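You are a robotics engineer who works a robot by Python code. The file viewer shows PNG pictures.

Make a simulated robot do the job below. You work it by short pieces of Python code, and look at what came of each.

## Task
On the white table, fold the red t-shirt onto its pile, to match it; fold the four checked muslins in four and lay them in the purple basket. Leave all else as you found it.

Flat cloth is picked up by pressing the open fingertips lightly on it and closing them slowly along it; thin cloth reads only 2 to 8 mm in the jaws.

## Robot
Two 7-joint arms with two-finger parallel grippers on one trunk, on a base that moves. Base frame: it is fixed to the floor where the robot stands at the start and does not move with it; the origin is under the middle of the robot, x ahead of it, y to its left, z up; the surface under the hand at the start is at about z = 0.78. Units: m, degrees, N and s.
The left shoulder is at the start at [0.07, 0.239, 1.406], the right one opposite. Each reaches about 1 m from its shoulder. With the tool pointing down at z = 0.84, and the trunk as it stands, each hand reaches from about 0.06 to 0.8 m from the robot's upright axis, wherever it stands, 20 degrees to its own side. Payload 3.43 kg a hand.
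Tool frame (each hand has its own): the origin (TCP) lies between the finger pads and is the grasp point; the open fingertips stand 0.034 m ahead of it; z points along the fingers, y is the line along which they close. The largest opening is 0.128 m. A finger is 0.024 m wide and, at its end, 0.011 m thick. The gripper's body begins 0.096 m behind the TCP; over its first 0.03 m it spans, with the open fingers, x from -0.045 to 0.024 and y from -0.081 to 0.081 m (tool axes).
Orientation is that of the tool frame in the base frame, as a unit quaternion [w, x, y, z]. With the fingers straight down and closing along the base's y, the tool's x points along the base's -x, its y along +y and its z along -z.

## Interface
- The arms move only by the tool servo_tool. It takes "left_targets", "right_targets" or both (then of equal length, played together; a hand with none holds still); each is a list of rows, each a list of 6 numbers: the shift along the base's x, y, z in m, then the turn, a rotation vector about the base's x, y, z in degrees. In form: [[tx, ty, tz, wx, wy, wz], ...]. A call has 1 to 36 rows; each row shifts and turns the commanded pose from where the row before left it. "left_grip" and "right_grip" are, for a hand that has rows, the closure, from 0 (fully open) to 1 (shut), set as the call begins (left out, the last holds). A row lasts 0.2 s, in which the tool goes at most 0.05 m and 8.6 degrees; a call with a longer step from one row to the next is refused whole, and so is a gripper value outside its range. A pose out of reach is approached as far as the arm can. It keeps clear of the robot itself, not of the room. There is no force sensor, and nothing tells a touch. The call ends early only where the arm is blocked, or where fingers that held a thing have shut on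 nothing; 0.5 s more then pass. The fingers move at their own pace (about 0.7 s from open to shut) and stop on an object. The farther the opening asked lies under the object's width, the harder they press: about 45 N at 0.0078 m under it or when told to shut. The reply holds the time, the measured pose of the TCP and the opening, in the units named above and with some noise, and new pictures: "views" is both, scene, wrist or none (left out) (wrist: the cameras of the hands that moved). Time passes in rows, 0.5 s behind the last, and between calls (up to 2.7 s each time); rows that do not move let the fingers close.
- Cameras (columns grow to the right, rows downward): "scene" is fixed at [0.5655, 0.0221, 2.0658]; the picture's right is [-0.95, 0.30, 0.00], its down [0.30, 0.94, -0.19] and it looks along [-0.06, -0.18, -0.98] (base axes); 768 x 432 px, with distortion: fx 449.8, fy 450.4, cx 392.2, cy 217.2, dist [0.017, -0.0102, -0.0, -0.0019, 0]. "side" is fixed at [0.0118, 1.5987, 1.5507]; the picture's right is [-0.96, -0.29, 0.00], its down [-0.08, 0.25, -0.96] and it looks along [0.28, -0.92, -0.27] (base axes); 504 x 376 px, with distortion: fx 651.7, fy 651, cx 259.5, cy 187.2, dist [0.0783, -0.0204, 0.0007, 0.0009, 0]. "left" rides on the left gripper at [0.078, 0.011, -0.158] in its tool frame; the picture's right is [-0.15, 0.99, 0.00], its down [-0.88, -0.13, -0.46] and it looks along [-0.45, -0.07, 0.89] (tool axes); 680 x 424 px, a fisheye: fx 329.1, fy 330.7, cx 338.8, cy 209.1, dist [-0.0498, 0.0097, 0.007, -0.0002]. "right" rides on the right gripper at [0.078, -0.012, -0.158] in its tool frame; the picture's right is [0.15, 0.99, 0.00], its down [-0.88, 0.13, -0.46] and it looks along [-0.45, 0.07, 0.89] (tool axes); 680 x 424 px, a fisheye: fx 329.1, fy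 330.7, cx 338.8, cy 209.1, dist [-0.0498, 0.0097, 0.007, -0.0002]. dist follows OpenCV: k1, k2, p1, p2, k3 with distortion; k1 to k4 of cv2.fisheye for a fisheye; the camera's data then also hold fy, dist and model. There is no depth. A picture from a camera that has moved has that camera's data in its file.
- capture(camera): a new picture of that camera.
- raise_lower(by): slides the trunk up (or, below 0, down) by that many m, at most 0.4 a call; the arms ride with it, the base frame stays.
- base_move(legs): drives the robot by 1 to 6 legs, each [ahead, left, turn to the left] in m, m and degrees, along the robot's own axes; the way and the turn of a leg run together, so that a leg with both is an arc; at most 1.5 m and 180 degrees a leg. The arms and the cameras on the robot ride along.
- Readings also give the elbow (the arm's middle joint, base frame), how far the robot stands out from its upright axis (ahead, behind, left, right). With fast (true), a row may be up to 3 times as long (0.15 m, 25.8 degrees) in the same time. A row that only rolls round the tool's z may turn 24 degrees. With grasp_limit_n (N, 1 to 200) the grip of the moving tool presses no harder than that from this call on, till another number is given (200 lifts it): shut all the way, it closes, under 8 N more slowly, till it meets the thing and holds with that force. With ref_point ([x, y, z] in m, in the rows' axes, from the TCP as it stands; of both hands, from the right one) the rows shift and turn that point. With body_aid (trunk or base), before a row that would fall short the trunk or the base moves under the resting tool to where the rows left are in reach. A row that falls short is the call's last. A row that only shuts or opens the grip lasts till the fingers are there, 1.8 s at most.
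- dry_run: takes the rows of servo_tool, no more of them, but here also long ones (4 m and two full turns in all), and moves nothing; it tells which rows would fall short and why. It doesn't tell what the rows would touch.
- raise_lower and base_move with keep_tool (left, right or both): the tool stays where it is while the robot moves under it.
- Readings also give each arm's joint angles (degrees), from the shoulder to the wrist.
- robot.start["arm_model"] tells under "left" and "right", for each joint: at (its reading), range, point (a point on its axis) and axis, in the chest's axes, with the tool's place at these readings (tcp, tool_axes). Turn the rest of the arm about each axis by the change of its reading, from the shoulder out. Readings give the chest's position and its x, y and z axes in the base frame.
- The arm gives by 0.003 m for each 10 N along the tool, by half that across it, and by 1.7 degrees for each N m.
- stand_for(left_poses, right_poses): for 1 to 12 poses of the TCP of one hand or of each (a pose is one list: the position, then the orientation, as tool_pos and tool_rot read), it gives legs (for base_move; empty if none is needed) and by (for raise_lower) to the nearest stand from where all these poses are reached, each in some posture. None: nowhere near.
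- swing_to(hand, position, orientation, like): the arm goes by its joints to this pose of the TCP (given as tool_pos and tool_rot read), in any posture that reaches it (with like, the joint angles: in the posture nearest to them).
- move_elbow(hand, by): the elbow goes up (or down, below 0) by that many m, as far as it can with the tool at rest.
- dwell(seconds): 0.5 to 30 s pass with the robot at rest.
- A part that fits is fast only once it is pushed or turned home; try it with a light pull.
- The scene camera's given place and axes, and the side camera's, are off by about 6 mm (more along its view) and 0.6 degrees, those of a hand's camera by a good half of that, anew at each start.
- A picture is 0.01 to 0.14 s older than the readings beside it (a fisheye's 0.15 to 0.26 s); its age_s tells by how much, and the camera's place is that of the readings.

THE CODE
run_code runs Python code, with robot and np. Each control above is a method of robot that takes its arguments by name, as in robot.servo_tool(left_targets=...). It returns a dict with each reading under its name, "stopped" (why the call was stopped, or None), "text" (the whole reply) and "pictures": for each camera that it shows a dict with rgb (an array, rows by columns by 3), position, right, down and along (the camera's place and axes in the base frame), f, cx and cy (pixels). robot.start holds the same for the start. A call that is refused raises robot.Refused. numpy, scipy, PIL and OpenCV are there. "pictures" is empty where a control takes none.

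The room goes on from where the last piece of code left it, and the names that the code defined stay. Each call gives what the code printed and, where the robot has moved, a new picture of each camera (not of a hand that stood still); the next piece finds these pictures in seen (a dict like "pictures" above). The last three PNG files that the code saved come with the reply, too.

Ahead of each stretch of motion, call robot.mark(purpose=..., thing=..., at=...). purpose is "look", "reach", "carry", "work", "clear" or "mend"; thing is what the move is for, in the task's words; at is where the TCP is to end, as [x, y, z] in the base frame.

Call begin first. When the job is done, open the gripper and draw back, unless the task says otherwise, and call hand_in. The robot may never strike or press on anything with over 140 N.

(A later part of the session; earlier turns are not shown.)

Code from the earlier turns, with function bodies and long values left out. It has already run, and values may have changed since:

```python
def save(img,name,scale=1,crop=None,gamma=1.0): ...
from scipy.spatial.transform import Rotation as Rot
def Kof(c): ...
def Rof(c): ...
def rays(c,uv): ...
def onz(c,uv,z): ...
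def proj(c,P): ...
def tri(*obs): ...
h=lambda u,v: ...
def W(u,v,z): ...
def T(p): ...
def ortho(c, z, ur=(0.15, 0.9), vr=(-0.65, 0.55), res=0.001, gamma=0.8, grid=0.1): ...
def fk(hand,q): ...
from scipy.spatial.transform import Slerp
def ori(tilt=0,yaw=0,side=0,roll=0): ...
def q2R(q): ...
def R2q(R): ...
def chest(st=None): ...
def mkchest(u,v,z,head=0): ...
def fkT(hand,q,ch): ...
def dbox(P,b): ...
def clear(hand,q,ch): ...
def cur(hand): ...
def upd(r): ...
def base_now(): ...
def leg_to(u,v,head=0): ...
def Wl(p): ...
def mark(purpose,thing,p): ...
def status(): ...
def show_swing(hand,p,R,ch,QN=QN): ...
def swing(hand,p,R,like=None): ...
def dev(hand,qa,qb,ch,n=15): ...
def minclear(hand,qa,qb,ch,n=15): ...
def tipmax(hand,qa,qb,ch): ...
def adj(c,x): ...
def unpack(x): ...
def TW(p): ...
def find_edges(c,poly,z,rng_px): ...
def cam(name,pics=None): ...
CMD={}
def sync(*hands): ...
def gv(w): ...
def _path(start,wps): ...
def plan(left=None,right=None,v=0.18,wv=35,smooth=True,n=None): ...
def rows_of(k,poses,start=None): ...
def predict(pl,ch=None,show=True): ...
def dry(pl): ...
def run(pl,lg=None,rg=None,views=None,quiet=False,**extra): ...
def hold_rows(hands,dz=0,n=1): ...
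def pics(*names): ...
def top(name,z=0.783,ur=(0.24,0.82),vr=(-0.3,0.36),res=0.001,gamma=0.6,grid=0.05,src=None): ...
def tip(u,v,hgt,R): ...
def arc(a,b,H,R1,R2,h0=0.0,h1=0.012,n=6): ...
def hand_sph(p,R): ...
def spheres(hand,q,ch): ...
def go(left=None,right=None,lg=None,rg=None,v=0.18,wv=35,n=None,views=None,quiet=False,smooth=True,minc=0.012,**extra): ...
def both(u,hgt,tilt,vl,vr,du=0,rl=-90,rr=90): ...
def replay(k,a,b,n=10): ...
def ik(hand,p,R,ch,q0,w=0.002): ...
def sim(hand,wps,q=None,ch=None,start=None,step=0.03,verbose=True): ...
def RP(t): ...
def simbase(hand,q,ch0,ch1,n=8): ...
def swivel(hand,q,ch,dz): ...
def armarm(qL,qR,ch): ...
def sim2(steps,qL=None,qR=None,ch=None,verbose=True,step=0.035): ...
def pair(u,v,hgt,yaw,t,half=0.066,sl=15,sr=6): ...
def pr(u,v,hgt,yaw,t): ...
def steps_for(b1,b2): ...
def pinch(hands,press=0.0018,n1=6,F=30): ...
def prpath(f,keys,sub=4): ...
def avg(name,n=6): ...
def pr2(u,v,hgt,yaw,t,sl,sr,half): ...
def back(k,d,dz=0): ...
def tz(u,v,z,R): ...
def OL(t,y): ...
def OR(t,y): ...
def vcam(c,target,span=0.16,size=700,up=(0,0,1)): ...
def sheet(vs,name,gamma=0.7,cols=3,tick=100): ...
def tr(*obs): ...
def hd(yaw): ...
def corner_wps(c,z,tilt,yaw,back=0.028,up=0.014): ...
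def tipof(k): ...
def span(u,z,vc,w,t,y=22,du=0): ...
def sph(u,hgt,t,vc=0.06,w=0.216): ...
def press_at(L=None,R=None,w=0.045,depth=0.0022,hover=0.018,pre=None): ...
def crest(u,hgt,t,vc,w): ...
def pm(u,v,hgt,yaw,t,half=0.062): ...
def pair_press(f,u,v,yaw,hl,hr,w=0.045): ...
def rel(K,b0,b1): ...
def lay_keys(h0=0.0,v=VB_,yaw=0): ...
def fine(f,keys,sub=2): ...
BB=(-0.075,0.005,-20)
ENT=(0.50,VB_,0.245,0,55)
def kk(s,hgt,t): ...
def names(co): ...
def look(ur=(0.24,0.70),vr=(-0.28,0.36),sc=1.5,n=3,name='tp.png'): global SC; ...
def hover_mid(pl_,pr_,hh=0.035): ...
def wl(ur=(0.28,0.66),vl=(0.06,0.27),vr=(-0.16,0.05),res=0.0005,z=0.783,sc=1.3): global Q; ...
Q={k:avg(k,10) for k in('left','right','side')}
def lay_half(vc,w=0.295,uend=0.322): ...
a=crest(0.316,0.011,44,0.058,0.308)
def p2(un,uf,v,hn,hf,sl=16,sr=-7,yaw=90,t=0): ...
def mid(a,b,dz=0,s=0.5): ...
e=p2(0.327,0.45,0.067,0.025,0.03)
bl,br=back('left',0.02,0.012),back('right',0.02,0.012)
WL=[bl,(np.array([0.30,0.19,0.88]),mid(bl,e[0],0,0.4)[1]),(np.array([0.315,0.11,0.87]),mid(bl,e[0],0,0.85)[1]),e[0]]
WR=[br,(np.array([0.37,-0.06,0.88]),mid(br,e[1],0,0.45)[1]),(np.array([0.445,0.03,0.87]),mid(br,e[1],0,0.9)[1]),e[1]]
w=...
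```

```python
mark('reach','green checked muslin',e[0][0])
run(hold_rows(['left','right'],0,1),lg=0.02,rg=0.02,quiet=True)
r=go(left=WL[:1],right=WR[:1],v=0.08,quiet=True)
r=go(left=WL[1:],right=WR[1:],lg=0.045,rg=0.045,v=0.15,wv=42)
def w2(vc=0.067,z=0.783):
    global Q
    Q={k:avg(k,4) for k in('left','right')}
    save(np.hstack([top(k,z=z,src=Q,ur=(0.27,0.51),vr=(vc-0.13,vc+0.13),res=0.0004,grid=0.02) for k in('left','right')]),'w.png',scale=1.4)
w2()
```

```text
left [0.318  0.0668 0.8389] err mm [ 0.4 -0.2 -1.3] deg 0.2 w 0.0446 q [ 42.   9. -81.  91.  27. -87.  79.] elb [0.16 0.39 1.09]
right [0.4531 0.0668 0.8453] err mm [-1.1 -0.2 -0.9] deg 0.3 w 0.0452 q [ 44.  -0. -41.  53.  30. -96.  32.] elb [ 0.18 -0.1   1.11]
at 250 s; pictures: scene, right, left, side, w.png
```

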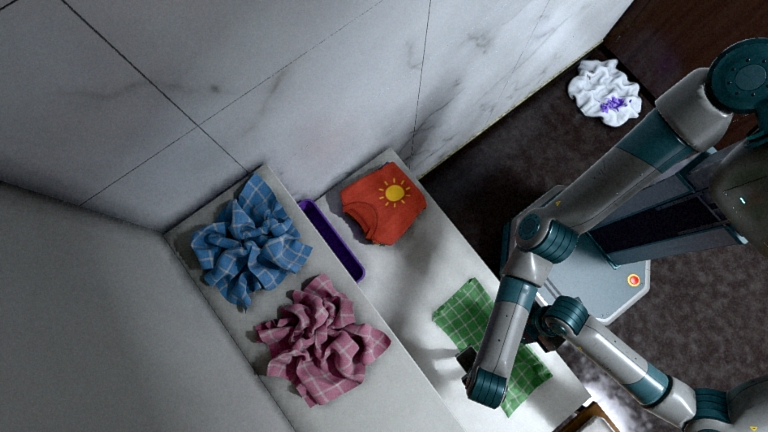

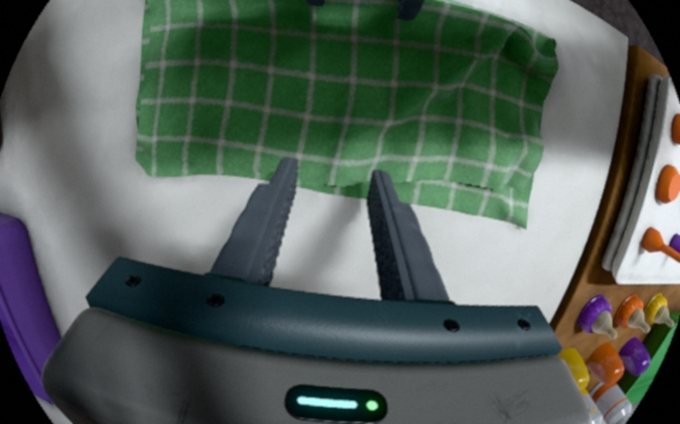

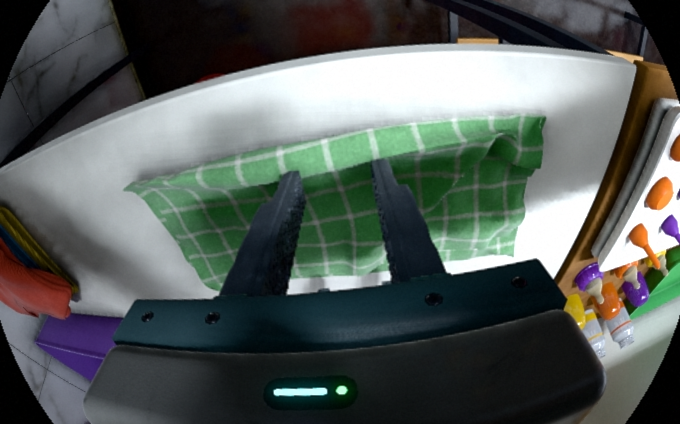

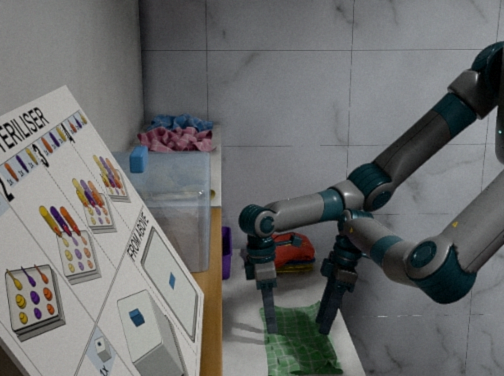

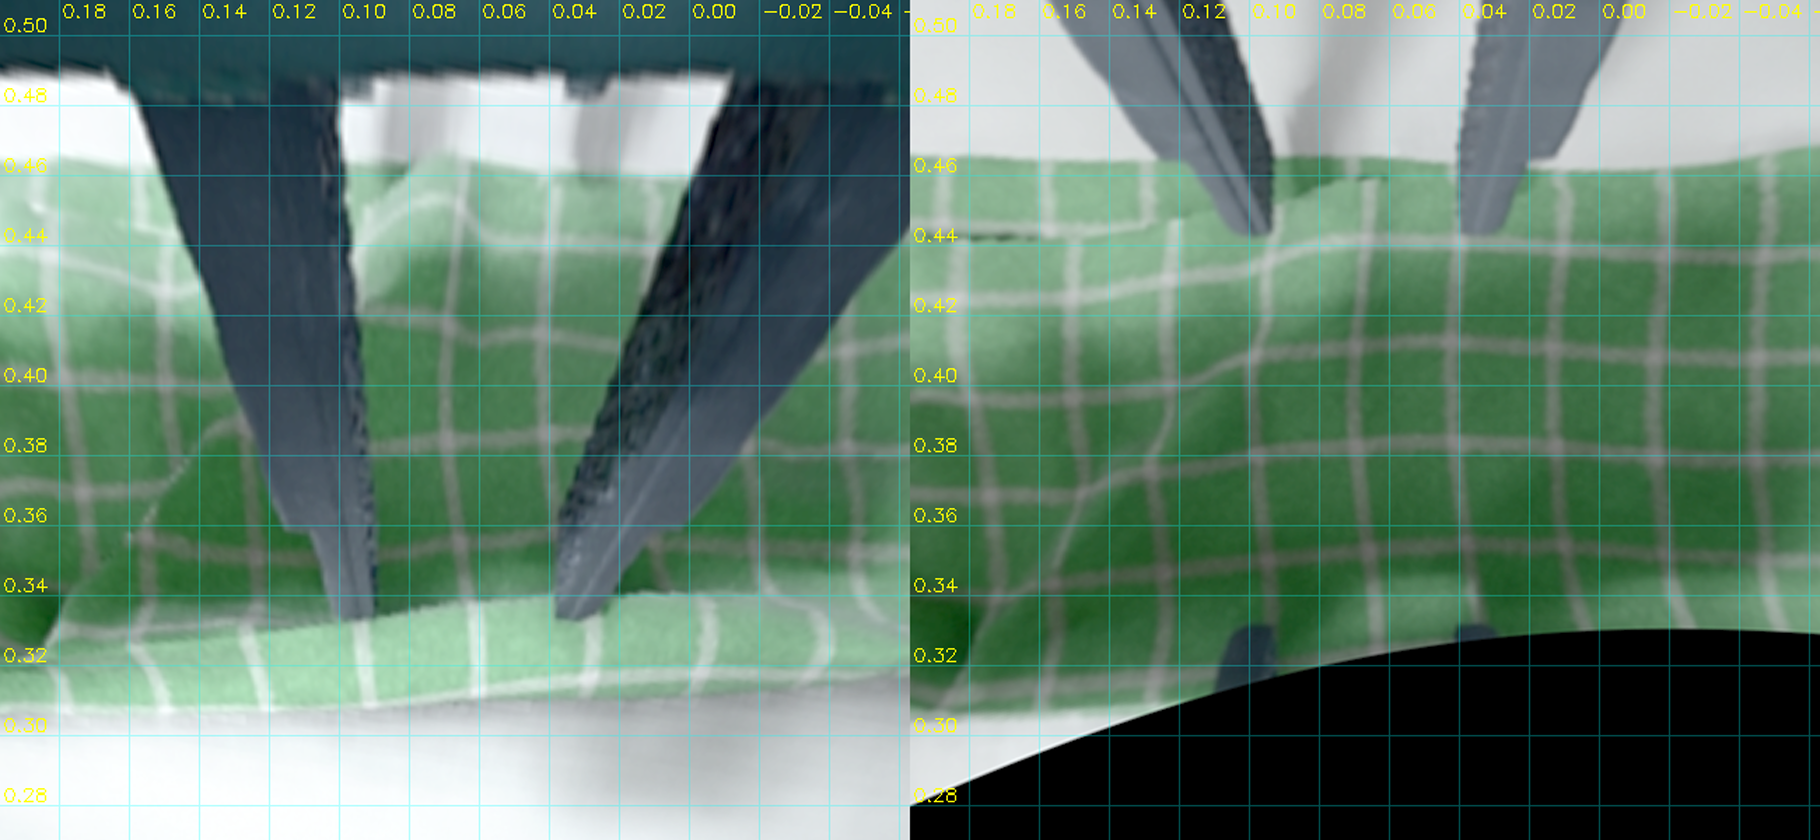

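```python
mark('work','green checked muslin',p2(0.32,0.45,0.067,0,0)[0][0])
r=go(left=[p2(0.338,0.45,0.067,0.012,0)[0],p2(0.337,0.45,0.067,0.0022,0)[0],p2(0.32,0.45,0.067,0.0022,0)[0]],v=[0.06,0.04,0.035])
w2()
```

```text
left [0.3119 0.0664 0.8177] err mm [ 1.3 -0.6  0.3] deg 0.2 w 0.0446 q [ 40.   8. -82.  89.  25. -85.  79.] elb [0.15 0.39 1.08]
at 252 s; pictures: scene, left, side, w.png
```

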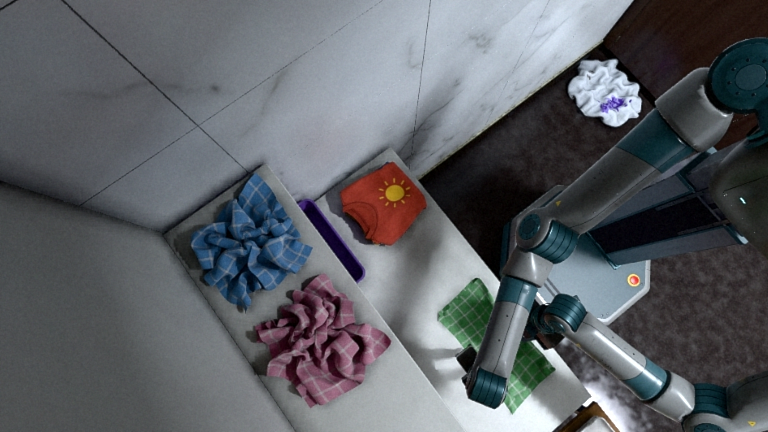

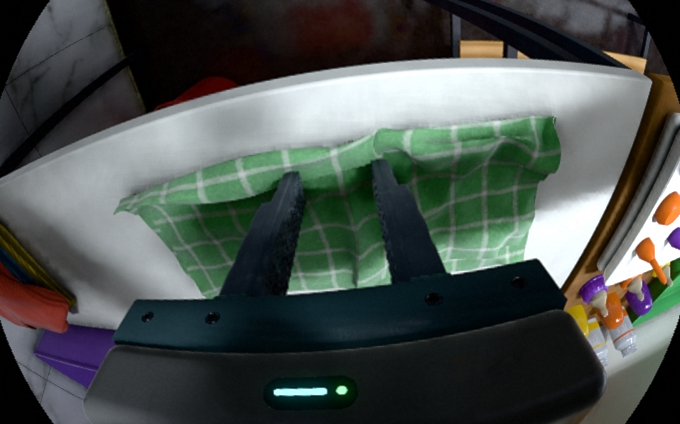

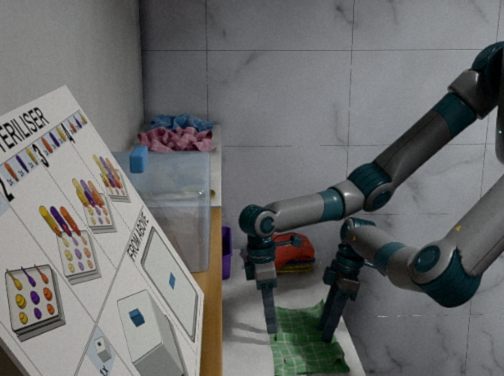

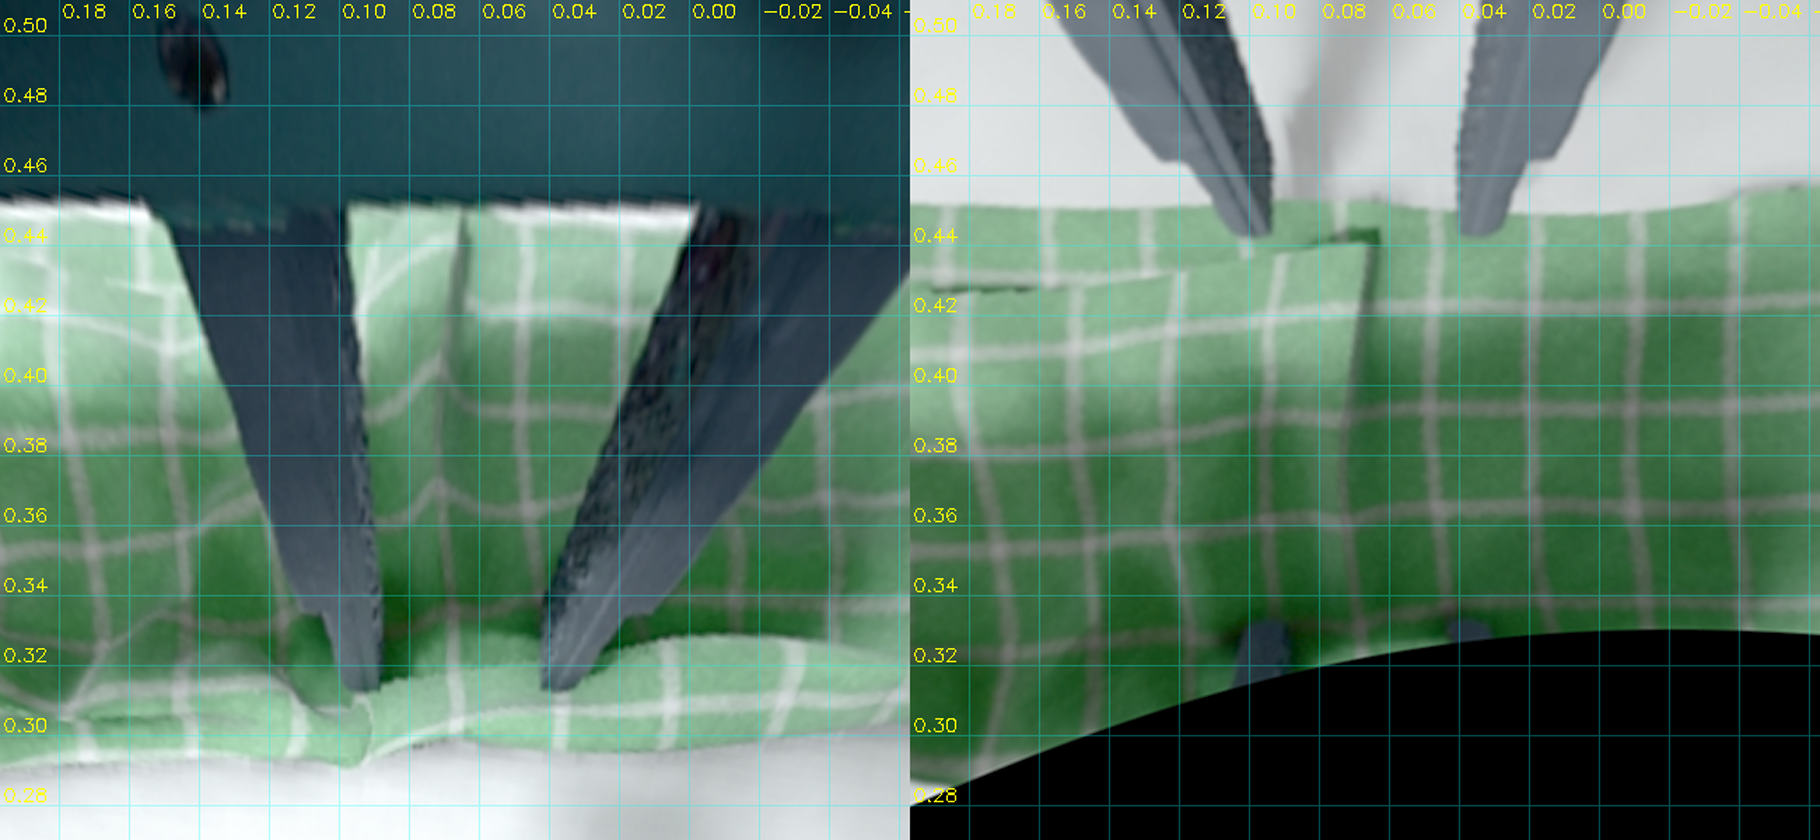

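```python
f=lambda hh:p2(0.32,0.436,0.076,0,hh)[1]
q,w=sim2([('m',None,f(0))]);print({a_:b for a_,b in w.items() if b<0.06})
r=go(right=[f(0.012),f(-0.0018)],v=[0.06,0.04])
run({'left':[(CMD['left'][0]+[0,0,-0.0012],CMD['left'][1])],'right':[CMD['right']]},quiet=True)
r=pinch(['left','right'],F=200)
w2()
```

```text
m L [0.31 0.07 0.82] [ 40   8 -82  89  25 -85  79] [0.15 0.39 1.08] R [0.44 0.08 0.82] [ 43  -2 -42  50  29 -91  31] [ 0.18 -0.09  1.11] {'arms': 0.008, '_p': (12, 21)}
{'arms': 0.008, '-err': 0.05}
right [0.4389 0.0761 0.8164] err mm [-1.3  0.1  2. ] deg 0.2 w 0.045 q [ 42.  -1. -42.  51.  29. -92.  32.] elb [ 0.17 -0.09  1.1 ]
mid [0.0106, 0.0029]
left [0.3113 0.0669 0.8181] err mm [ 0.7 -0.1  0.9] deg 0.4 w 0.004 q [ 40.   8. -82.  89.  25. -85.  79.] elb [0.15 0.39 1.08]
right [0.4388 0.0766 0.8164] err mm [-1.3  0.6  0.8] deg 0.4 w 0.0029 q [ 42.  -1. -42.  52.  29. -92.  32.] elb [ 0.17 -0.09  1.1 ]
at 258 s; pictures: scene, right, left, side, w.png
```

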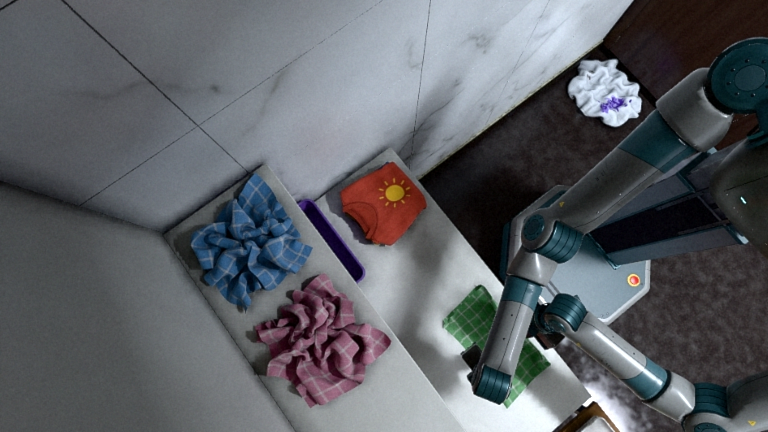

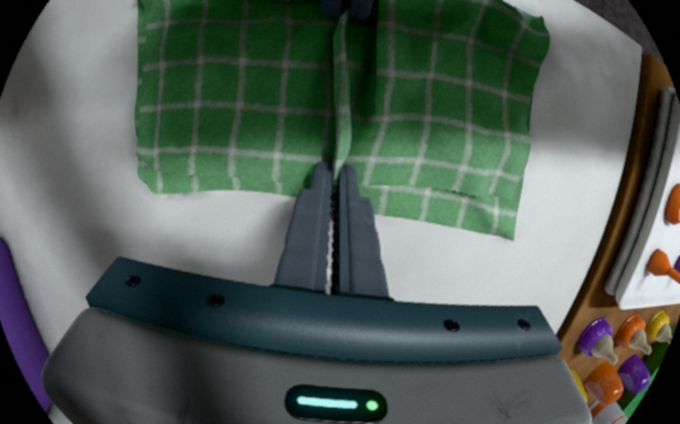

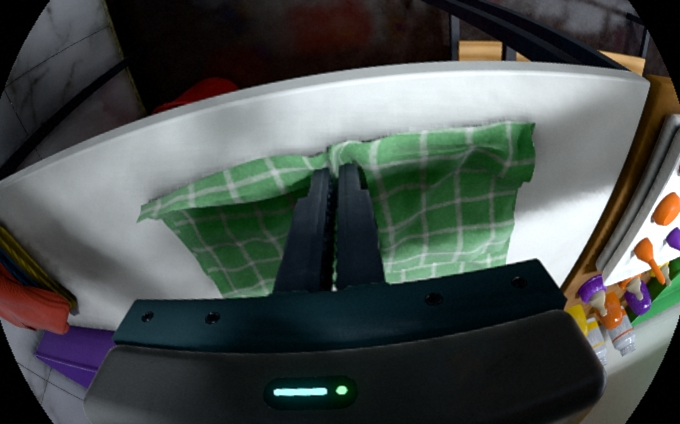

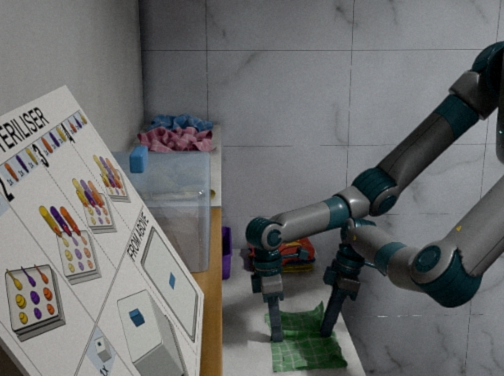

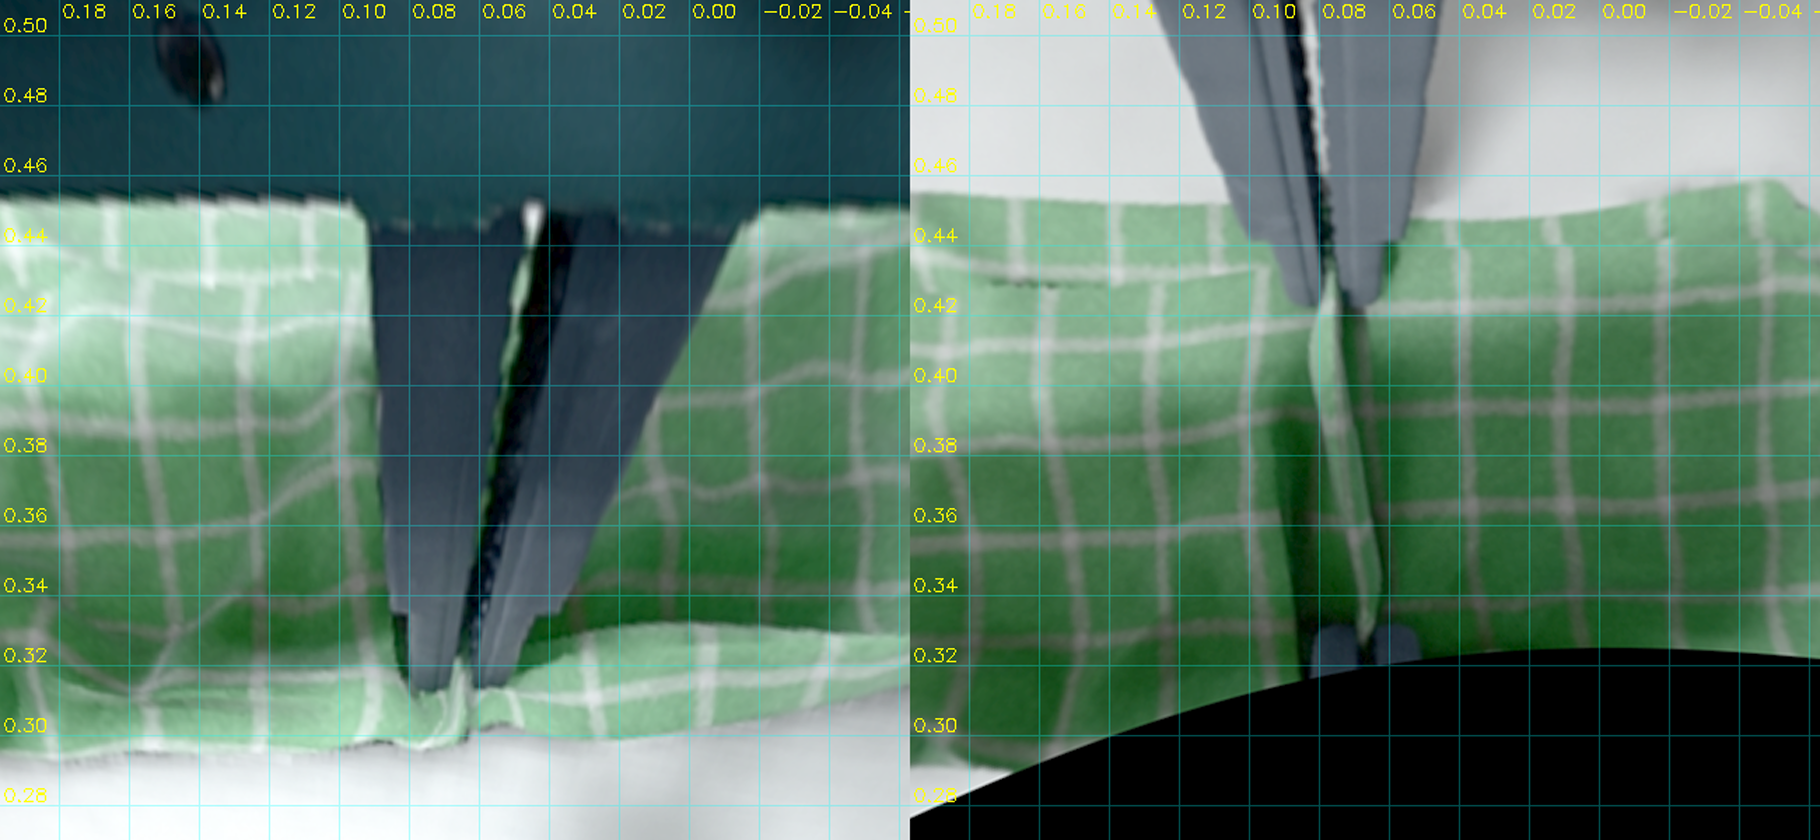

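```python
print(BB,ENT)
HALF=0.058
def pg(u,v,h,yaw,t,sl=24,sr=4): return pair(u,v,h,yaw,t,half=HALF,sl=sl,sr=sr)
pre=tuple(rel(ENT,base_now(),BB)); print(np.round(pre,3))
def mv(f,keys,sub=2):
    P=prpath(f,keys,sub); return [('m',a,b) for a,b in zip(P['left'],P['right'])]
for sl,sr in((24,4),(26,6)):
    up=[(0.378,0.0715,0.002,94,0,16,-7),(0.385,0.07,0.10,90,3,21,-3),(0.39,0.05,0.19,78,12,sl,sr-4),(0.395,-0.06,0.23,45,38,sl,sr),pre+(sl,sr)]
    into=[ENT+(sl,sr)]+[k+(sl,sr) for k in lay_keys(0.0)]
    q,w=sim2(mv(pg,up,1)+[('b',mkchest(BB[0],BB[1],1.405,BB[2]),False)]+mv(pg,into,1)); print({a_:b for a_,b in w.items() if b<0.06})
```

```text
(-0.075, 0.005, -20) (0.5, -0.412, 0.245, 0, 55)
[ 0.481 -0.074  0.245 19.6   55.   ]
m L [0.31 0.07 0.91] [ 45   8 -80 101  25 -99  82] [0.18 0.39 1.11] R [0.44 0.07 0.92] [  42    3  -38   71   32 -104   36] [ 0.18 -0.12  1.1 ] {'arms': 0.018, '_p': (12, 21)}
m L [0.32 0.06 1.  ] [  55    6  -84  107   31 -109   75] [0.23 0.37 1.16] R [0.45 0.03 1.01] [  41   10  -31   88   40 -109   50] [ 0.17 -0.18  1.1 ] {'arms': 0.024, '_p': (0, 21)}
m L [ 0.33 -0.02  1.04] [  68   -7 -102  101   28 -107   53] [0.26 0.27 1.24] R [ 0.42 -0.11  1.04] [ 19  19  -3 114  40 -94  65] [ 0.03 -0.25  1.03] {'arms': 0.024, '_p': (4, 10)}
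m L [ 0.43 -0.01  1.05] [  78   -1 -114   98   15  -84   37] [0.29 0.32 1.3 ] R [ 0.47 -0.14  1.05] [ 14   8   3 114  21 -74  75] [ 0.   -0.18  1.  ] {'arms': 0.022, '_p': (4, 10)}
b L [ 0.47 -0.34  1.05] [  78   -1 -114   98   15  -84   37] [0.45 0.03 1.3 ] R [ 0.47 -0.46  1.05] [ 14   8   3 114  21 -74  75] [ 0.01 -0.35  1.  ] {'arms': 0.025, '_p': (4, 10)}
m L [ 0.6  -0.34  1.02] [  76    0 -120   78    5  -70   37] [0.45 0.04 1.29] R [ 0.6  -0.47  1.02] [ 23   4   0  89  23 -48  68] [ 0.08 -0.34  1.02] {'lshelf': 0.039, 'arms': 0.025, '_p': (4, 10)}
m L [ 0.7  -0.34  0.97] [  71   -3 -121   54    3  -49   38] [0.43 0.02 1.25] R [ 0.69 -0.47  0.97] [ 35   1  -3  60  26 -33  62] [ 0.16 -0.34  1.08] {'lshelf': 0.037, 'arms': 0.025, '_p': (4, 10)}
m L [ 0.7  -0.34  0.95] [  70   -3 -120   51    7  -45   36] [0.42 0.02 1.25] R [ 0.69 -0.47  0.95] [ 37   1  -2  57  23 -36  64] [ 0.17 -0.34  1.08] {'lshelf': 0.037, 'arms': 0.025, '_p': (4, 10)}
m L [ 0.66 -0.34  0.91] [  70   -3 -119   53   23  -39   30] [0.43 0.03 1.25] R [ 0.65 -0.47  0.91] [ 36   1  -3  59  14 -50  70] [ 0.16 -0.34  1.08] {'lshelf': 0.038, 'arms': 0.025, '_p': (4, 10)}
m L [ 0.62 -0.34  0.85] [  68   -4 -119   47   47  -31   14] [0.41 0.02 1.23] R [ 0.62 -0.47  0.86] [ 38   1  -5  52   9 -61  73] [ 0.18 -0.35  1.09] {'arms': 0.025, '_p': (4, 10)}
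m L [ 0.6  -0.34  0.83] [  65   -5 -115   40   65  -29   -5] [0.4  0.01 1.21] R [ 0.6  -0.47  0.83] [ 41   1  -6  45   7 -64  73] [ 0.19 -0.35  1.11] {'lbasket': 0.034, 'lpile': 0.035, 'arms': 0.025, '_p': (4, 10)}
{'lshelf': 0.037, 'lbasket': 0.034, 'lpile': 0.035, 'rshelf': 0.041, 'rwall': 0.046, 'rbasket': 0.047, 'rpile': 0.043, 'arms': 0.018, 'body': 0.04, '-err': 0.05}
m L [0.31 0.07 0.91] [ 45   8 -80 101  25 -99  82] [0.18 0.39 1.11] R [0.44 0.07 0.92] [  42    3  -38   71   32 -104   36] [ 0.18 -0.12  1.1 ] {'arms': 0.018, '_p': (12, 21)}
m L [0.32 0.06 1.  ] [  55    6  -85  109   28 -109   75] [0.22 0.37 1.16] R [0.44 0.03 1.01] [  40   10  -30   90   37 -109   49] [ 0.16 -0.17  1.1 ] {'arms': 0.024, '_p': (0, 21)}
m L [ 0.33 -0.02  1.04] [  68   -6 -102  102   26 -107   53] [0.26 0.28 1.24] R [ 0.42 -0.11  1.04] [ 18  17  -3 115  37 -95  65] [ 0.03 -0.24  1.03] {'arms': 0.022, '_p': (4, 10)}
m L [ 0.43 -0.01  1.05] [  77    1 -114   99   13  -83   37] [0.29 0.33 1.3 ] R [ 0.47 -0.13  1.05] [ 13   6   3 115  18 -74  75] [-0.   -0.17  1.  ] {'arms': 0.02, '_p': (4, 10)}
b L [ 0.47 -0.34  1.05] [  77    1 -114   99   13  -83   37] [0.45 0.04 1.3 ] R [ 0.47 -0.46  1.05] [ 13   6   3 115  18 -74  75] [ 0.01 -0.33  1.  ] {'arms': 0.023, '_p': (4, 10)}
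m L [ 0.6  -0.34  1.02] [  76    1 -119   79    2  -68   37] [0.45 0.05 1.29] R [ 0.6  -0.47  1.02] [ 22   2   1  89  20 -48  69] [ 0.08 -0.33  1.02] {'lshelf': 0.038, 'arms': 0.023, '_p': (4, 10), 'body': 0.033}
m L [ 0.7  -0.34  0.97] [  71   -2 -120   55    0  -48   39] [0.43 0.03 1.25] R [ 0.69 -0.47  0.97] [ 35   0  -2  60  21 -32  65] [ 0.16 -0.33  1.07] {'lshelf': 0.034, 'arms': 0.023, '_p': (4, 10)}
m L [ 0.7  -0.34  0.95] [  70   -2 -120   52    5  -43   37] [0.43 0.03 1.25] R [ 0.69 -0.47  0.95] [ 36  -1  -1  58  18 -35  66] [ 0.17 -0.33  1.08] {'lshelf': 0.034, 'arms': 0.023, '_p': (4, 10)}
m L [ 0.66 -0.34  0.91] [  70   -2 -119   54   20  -38   32] [0.43 0.03 1.25] R [ 0.65 -0.47  0.91] [ 35   0  -2  60  10 -50  71] [ 0.16 -0.33  1.08] {'lshelf': 0.035, 'arms': 0.023, '_p': (4, 10)}
m L [ 0.62 -0.34  0.85] [  68   -3 -121   48   46  -28   17] [0.42 0.02 1.23] R [ 0.62 -0.47  0.86] [ 38   0  -3  53   5 -61  73] [ 0.18 -0.34  1.09] {'lshelf': 0.039, 'lbasket': 0.039, 'arms': 0.023, '_p': (4, 10)}
m L [ 0.6  -0.34  0.83] [  66   -5 -119   42   66  -25   -2] [0.4  0.02 1.22] R [ 0.6  -0.47  0.83] [ 41   0  -4  46   3 -64  74] [ 0.19 -0.34  1.1 ] {'lbasket': 0.032, 'lpile': 0.035, 'arms': 0.023, '_p': (4, 10)}
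{'lshelf': 0.034, 'lbasket': 0.032, 'lpile': 0.035, 'rshelf': 0.041, 'rwall': 0.053, 'rbasket': 0.046, 'rpile': 0.042, 'arms': 0.018, 'body': 0.033, '-err': 0.05}
at 258 s; pictures: none, as the robot has not moved
```

```python
sl,sr=24,4
up=[(0.378,0.0715,0.002,94,0,16,-7),(0.385,0.07,0.10,90,4,21,-3),(0.40,0.05,0.19,76,16,sl,sr-4),(0.42,-0.03,0.235,45,40,sl,sr),pre+(sl,sr)]
q,w=sim2(mv(pg,up,2),verbose=False); print({a_:b for a_,b in w.items() if b<0.06})
mark('carry','green checked muslin',pg(0.612,-0.412,0.017,0,22)[0][0])
r=go(**prpath(pg,up,2),v=0.14,wv=36)
```

```text
{'rshelf': 0.051, 'arms': 0.011, 'body': 0.035, '-err': 0.05}
left [ 0.4335 -0.0159  1.0438] err mm [ 0.8 -1.2 -1.5] deg 0.3 w 0.0032 q [  78.   -1. -115.   99.   15.  -84.   39.] elb [0.29 0.32 1.31]
right [ 0.4715 -0.1364  1.0453] err mm [-1.8 -0.8 -1.7] deg 0.3 w 0.003 q [ 13.  14.  -2. 115.  22. -72.  82.] elb [-0.01 -0.22  1.01]
at 263 s; pictures: scene, right, left, side
```

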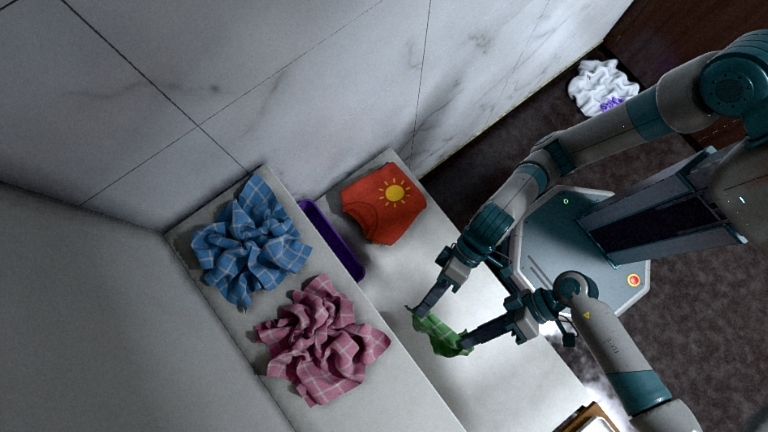

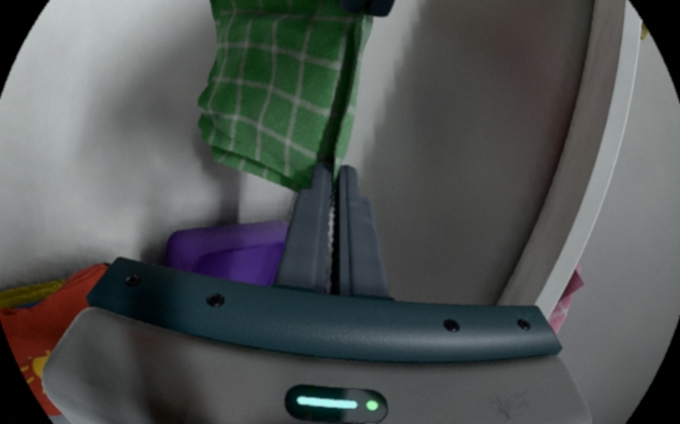

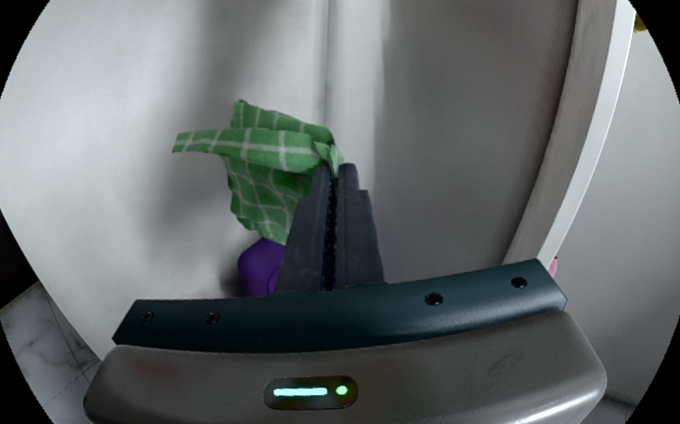

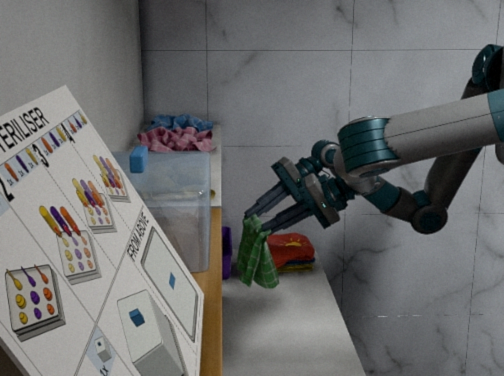

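```python
into=[ENT+(sl,sr)]+[k+(sl,sr) for k in lay_keys(0.0)]
q,w=sim2([('b',mkchest(BB[0],BB[1],chest()[0][2],BB[2]),False)]+mv(pg,into,1),verbose=False); print({a_:b for a_,b in w.items() if b<0.06})
assert min(w.values())>0.018
lg_=leg_to(*BB); print(lg_)
r=upd(robot.base_move(legs=[lg_])); sync(); print(r.get('stopped')); status(); print(tipof('left'),tipof('right'))
```

```text
{'lshelf': 0.036, 'lbasket': 0.034, 'lpile': 0.035, 'rshelf': 0.041, 'rwall': 0.046, 'rbasket': 0.047, 'rpile': 0.043, 'arms': 0.025, 'body': 0.057, '-err': 0.05}
[0.14590660931722482, -0.09737406713317485, -19.6]
None
t 266.4 base [ -0.076   0.001 -19.9  ] chest z 1.405
left [ 0.4739 -0.3419  1.0439] z [ 0.75 -0.41 -0.52] y [ 0.57 -0.    0.82] w 0.0032 q [  78.   -1. -115.   99.   15.  -84.   39.] elb [0.45 0.02 1.31] {}
right [ 0.4692 -0.4686  1.0452] z [ 0.82 -0.07 -0.57] y [0.57 0.   0.82] w 0.003 q [ 13.  14.  -2. 115.  22. -72.  82.] elb [-0.01 -0.38  1.01] {'wall': 0.046}
[ 0.4993 -0.3559  1.0261] [ 0.4969 -0.4711  1.0257]
at 266 s; pictures: scene, right, left, side
```

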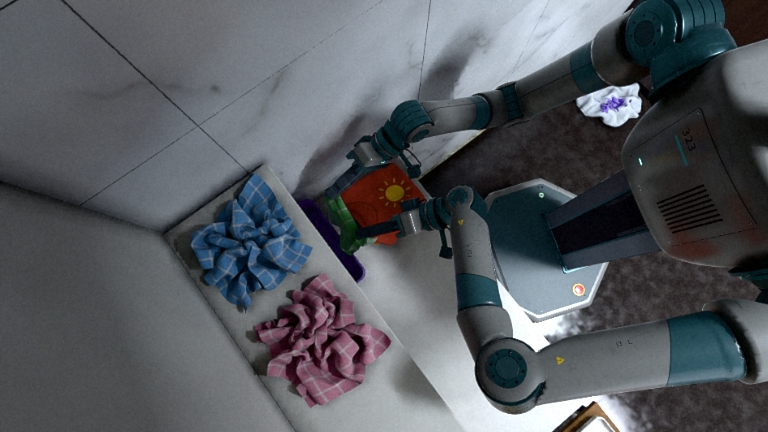

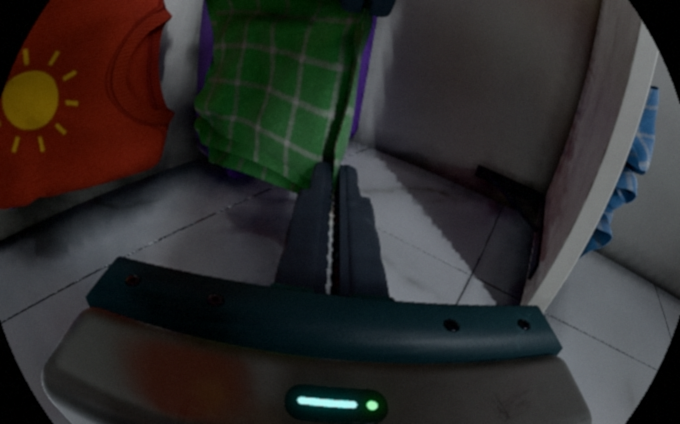

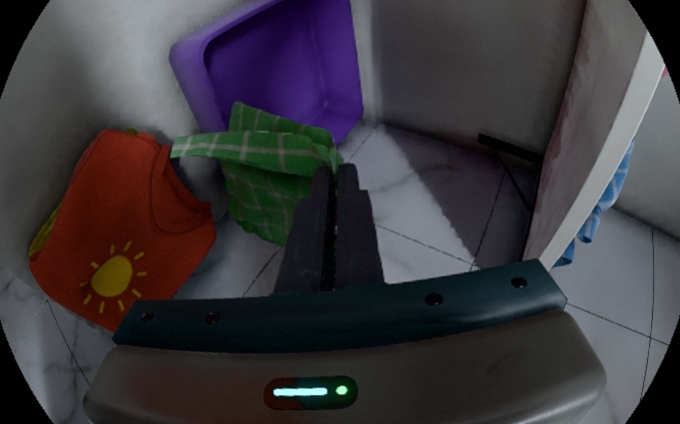

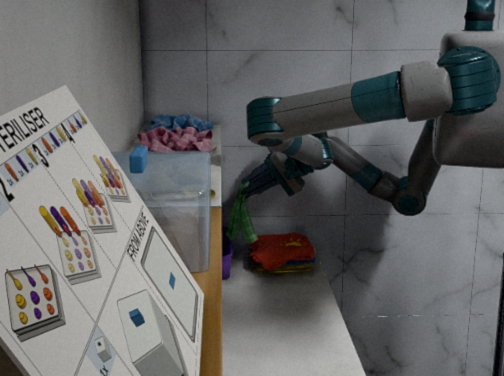

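```python
Q={k:avg(k,6) for k in('left','right','side','scene')}; cq={k:cam(k,Q) for k in Q}
VV=[vcam(cq['left'],(0.50,-0.36,0.93),0.30,640),vcam(cq['side'],(0.50,-0.36,0.93),0.30,640),vcam(cq['scene'],(0.50,-0.38,0.93),0.30,640,up=(1,0,0))]
sheet(VV,'v.png',cols=3,gamma=0.5)
save(np.hstack([top('left',z=z,src=Q,ur=(0.5,0.84),vr=(-0.56,-0.24),res=0.0005,grid=0.02,gamma=0.45) for z in(0.785,0.855)]),'w.png',scale=1.4)
```

```text
at 268 s; pictures: v.png, w.png
```

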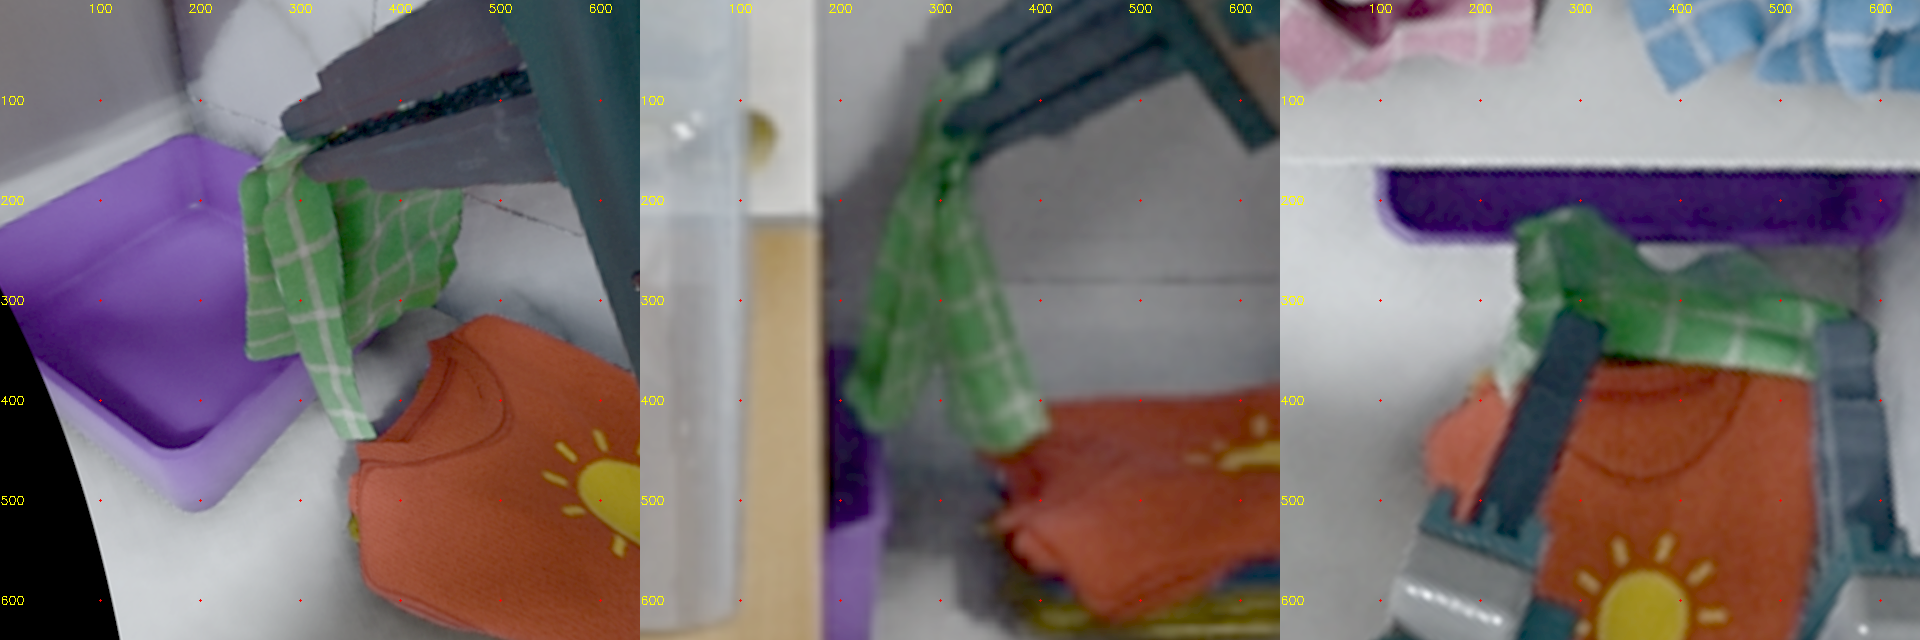

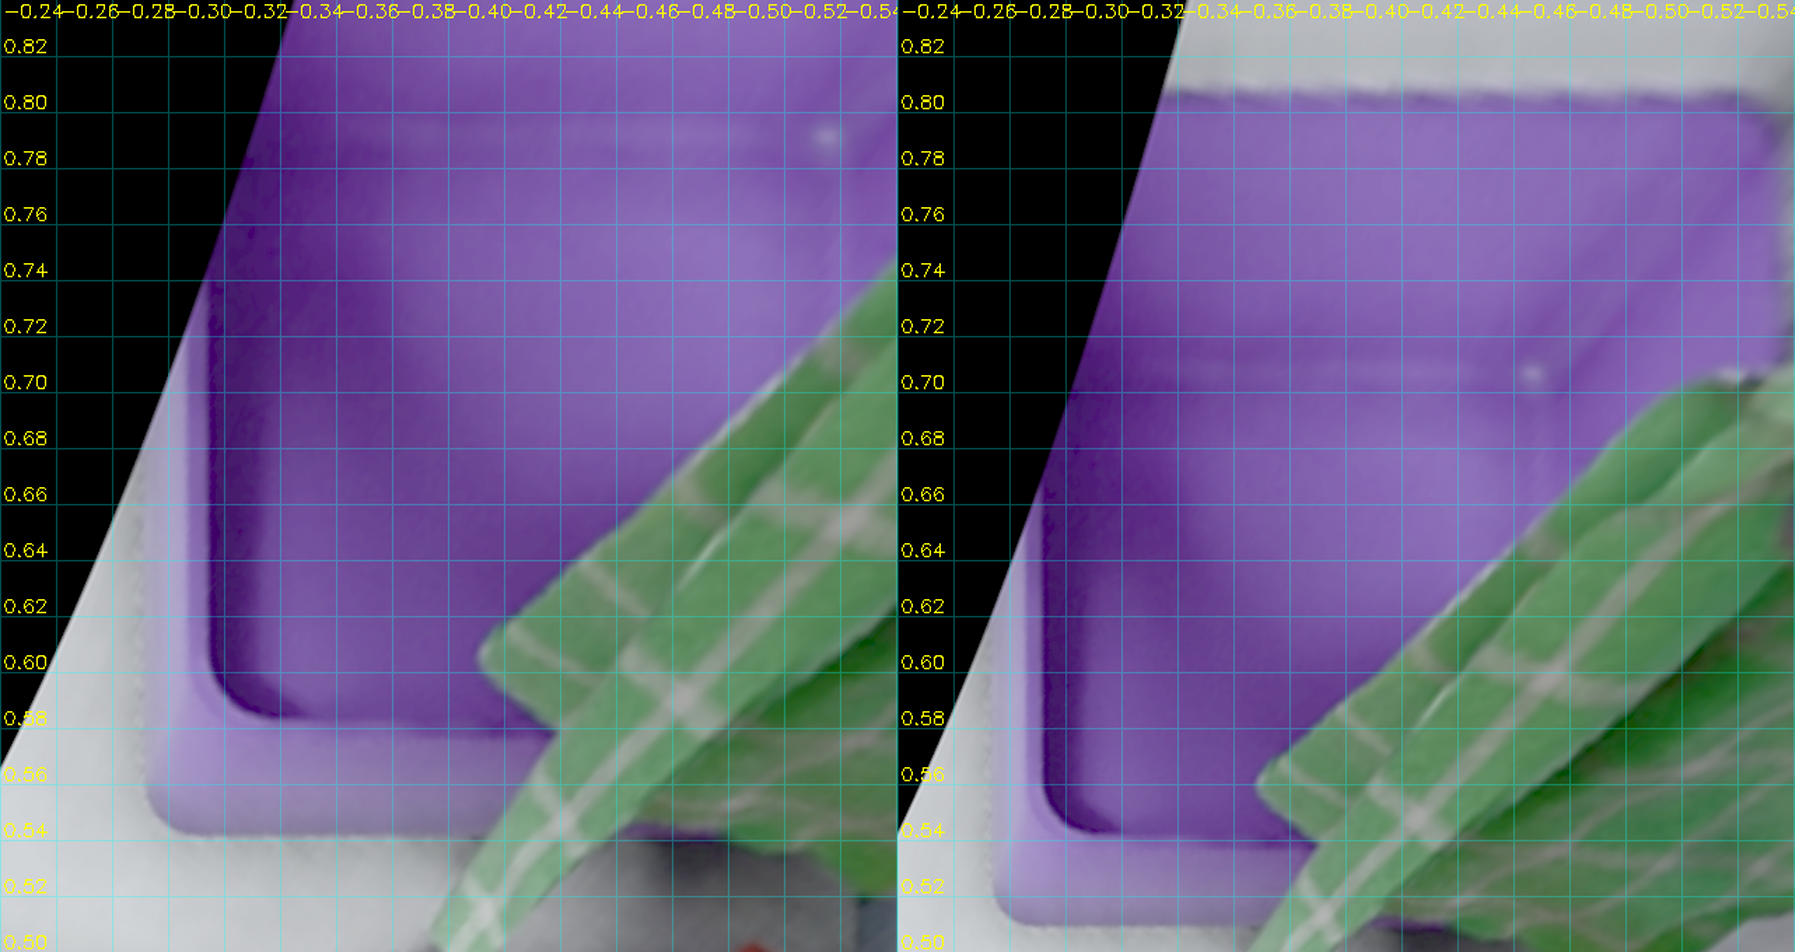

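```python
def lay_keys2(h0=0.0,v=-0.412,ue=0.603): return [(0.63,v,0.238,0,66),(0.715,v,0.205+0.5*h0,0,69),(0.742,v,0.168+h0,0,68),(0.70,v,0.148+h0,0,58),(0.652,v,0.11+h0,0,44),(0.62,v,0.06+h0,0,30),(ue,v,0.022+h0,0,21)]
into=[ENT+(sl,sr)]+[k+(sl,sr) for k in lay_keys2(0.0)]
q,w=sim2(mv(pg,into,1)); print({a_:b for a_,b in w.items() if b<0.06})
```

```text
m L [ 0.6  -0.34  1.03] [  78    1 -121   82    6  -71   38] [0.46 0.04 1.3 ] R [ 0.6  -0.47  1.03] [ 23   8  -5  91  22 -48  76] [ 0.07 -0.37  1.03] {'lshelf': 0.028, 'rshelf': 0.033, 'arms': 0.025, '_p': (4, 10)}
m L [ 0.69 -0.34  1.  ] [  74   -1 -123   62    1  -57   40] [0.44 0.03 1.27] R [ 0.68 -0.47  1.  ] [ 32   5  -8  68  26 -32  70] [ 0.14 -0.36  1.06] {'lshelf': 0.032, 'rshelf': 0.03, 'arms': 0.025, '_p': (4, 10)}
m L [ 0.71 -0.34  0.96] [  70   -4 -123   49   -1  -48   41] [0.42 0.01 1.24] R [ 0.71 -0.47  0.96] [ 37   4 -11  54  31 -24  66] [ 0.17 -0.37  1.08] {'lshelf': 0.034, 'arms': 0.025, '_p': (4, 10)}
m L [ 0.67 -0.34  0.95] [  72   -2 -122   58    9  -49   38] [0.44 0.03 1.26] R [ 0.67 -0.47  0.95] [ 33   4  -9  64  21 -40  73] [ 0.14 -0.37  1.07] {'lshelf': 0.036, 'arms': 0.025, '_p': (4, 10)}
m L [ 0.63 -0.34  0.91] [  72   -1 -120   62   23  -44   33] [0.44 0.03 1.26] R [ 0.63 -0.47  0.92] [ 33   5 -10  68  16 -56  77] [ 0.14 -0.37  1.06] {'lshelf': 0.039, 'arms': 0.025, '_p': (4, 10)}
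m L [ 0.6  -0.34  0.87] [  71   -2 -120   56   43  -34   21] [0.43 0.03 1.25] R [ 0.6  -0.47  0.87] [ 36   5 -12  61  13 -65  78] [ 0.16 -0.37  1.08] {'lshelf': 0.037, 'arms': 0.025, '_p': (4, 10)}
m L [ 0.59 -0.34  0.83] [  67   -4 -119   47   63  -29    3] [0.42 0.02 1.23] R [ 0.59 -0.47  0.84] [ 40   4 -13  50  12 -67  78] [ 0.18 -0.37  1.1 ] {'lshelf': 0.038, 'arms': 0.025, '_p': (4, 10)}
{'lshelf': 0.028, 'lbasket': 0.042, 'lpile': 0.04, 'rshelf': 0.03, 'rwall': 0.046, 'rbasket': 0.055, 'rpile': 0.049, 'arms': 0.025, 'body': 0.055, '-err': 0.05}
at 268 s; pictures: none, as the robot has not moved
```

```python
def lay_keys2(h0=0.0,v=-0.412,ue=0.603): return [(0.63,v,0.232,0,66),(0.715,v,0.197+0.5*h0,0,69),(0.742,v,0.168+h0,0,68),(0.70,v,0.148+h0,0,58),(0.652,v,0.11+h0,0,44),(0.62,v,0.06+h0,0,30),(ue,v,0.022+h0,0,21)]
into=[ENT+(sl,sr)]+[k+(sl,sr) for k in lay_keys2(0.0)]
r=go(**prpath(pg,into[:6],2),v=0.13,wv=32)
Q={k:avg(k,4) for k in('left','right')}
save(np.hstack([Q['left']['rgb'],Q['right']['rgb']]),'lr.png',scale=1.4,gamma=0.5)
```

```text
clearance {('left', 'shelf'): 0.033, ('right', 'shelf'): 0.033}
left [ 0.6307 -0.3404  0.9146] err mm [ 0.3 -0.2 -0.2] deg 0.2 w 0.0032 q [  72.    0. -119.   63.   22.  -45.   32.] elb [0.44 0.04 1.26]
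right [ 0.6285 -0.4672  0.9167] err mm [ 0.   0.5 -0.2] deg 0.2 w 0.0029 q [ 32.   5.  -9.  70.  15. -56.  77.] elb [ 0.13 -0.36  1.06]
at 272 s; pictures: scene, right, left, side, lr.png
```

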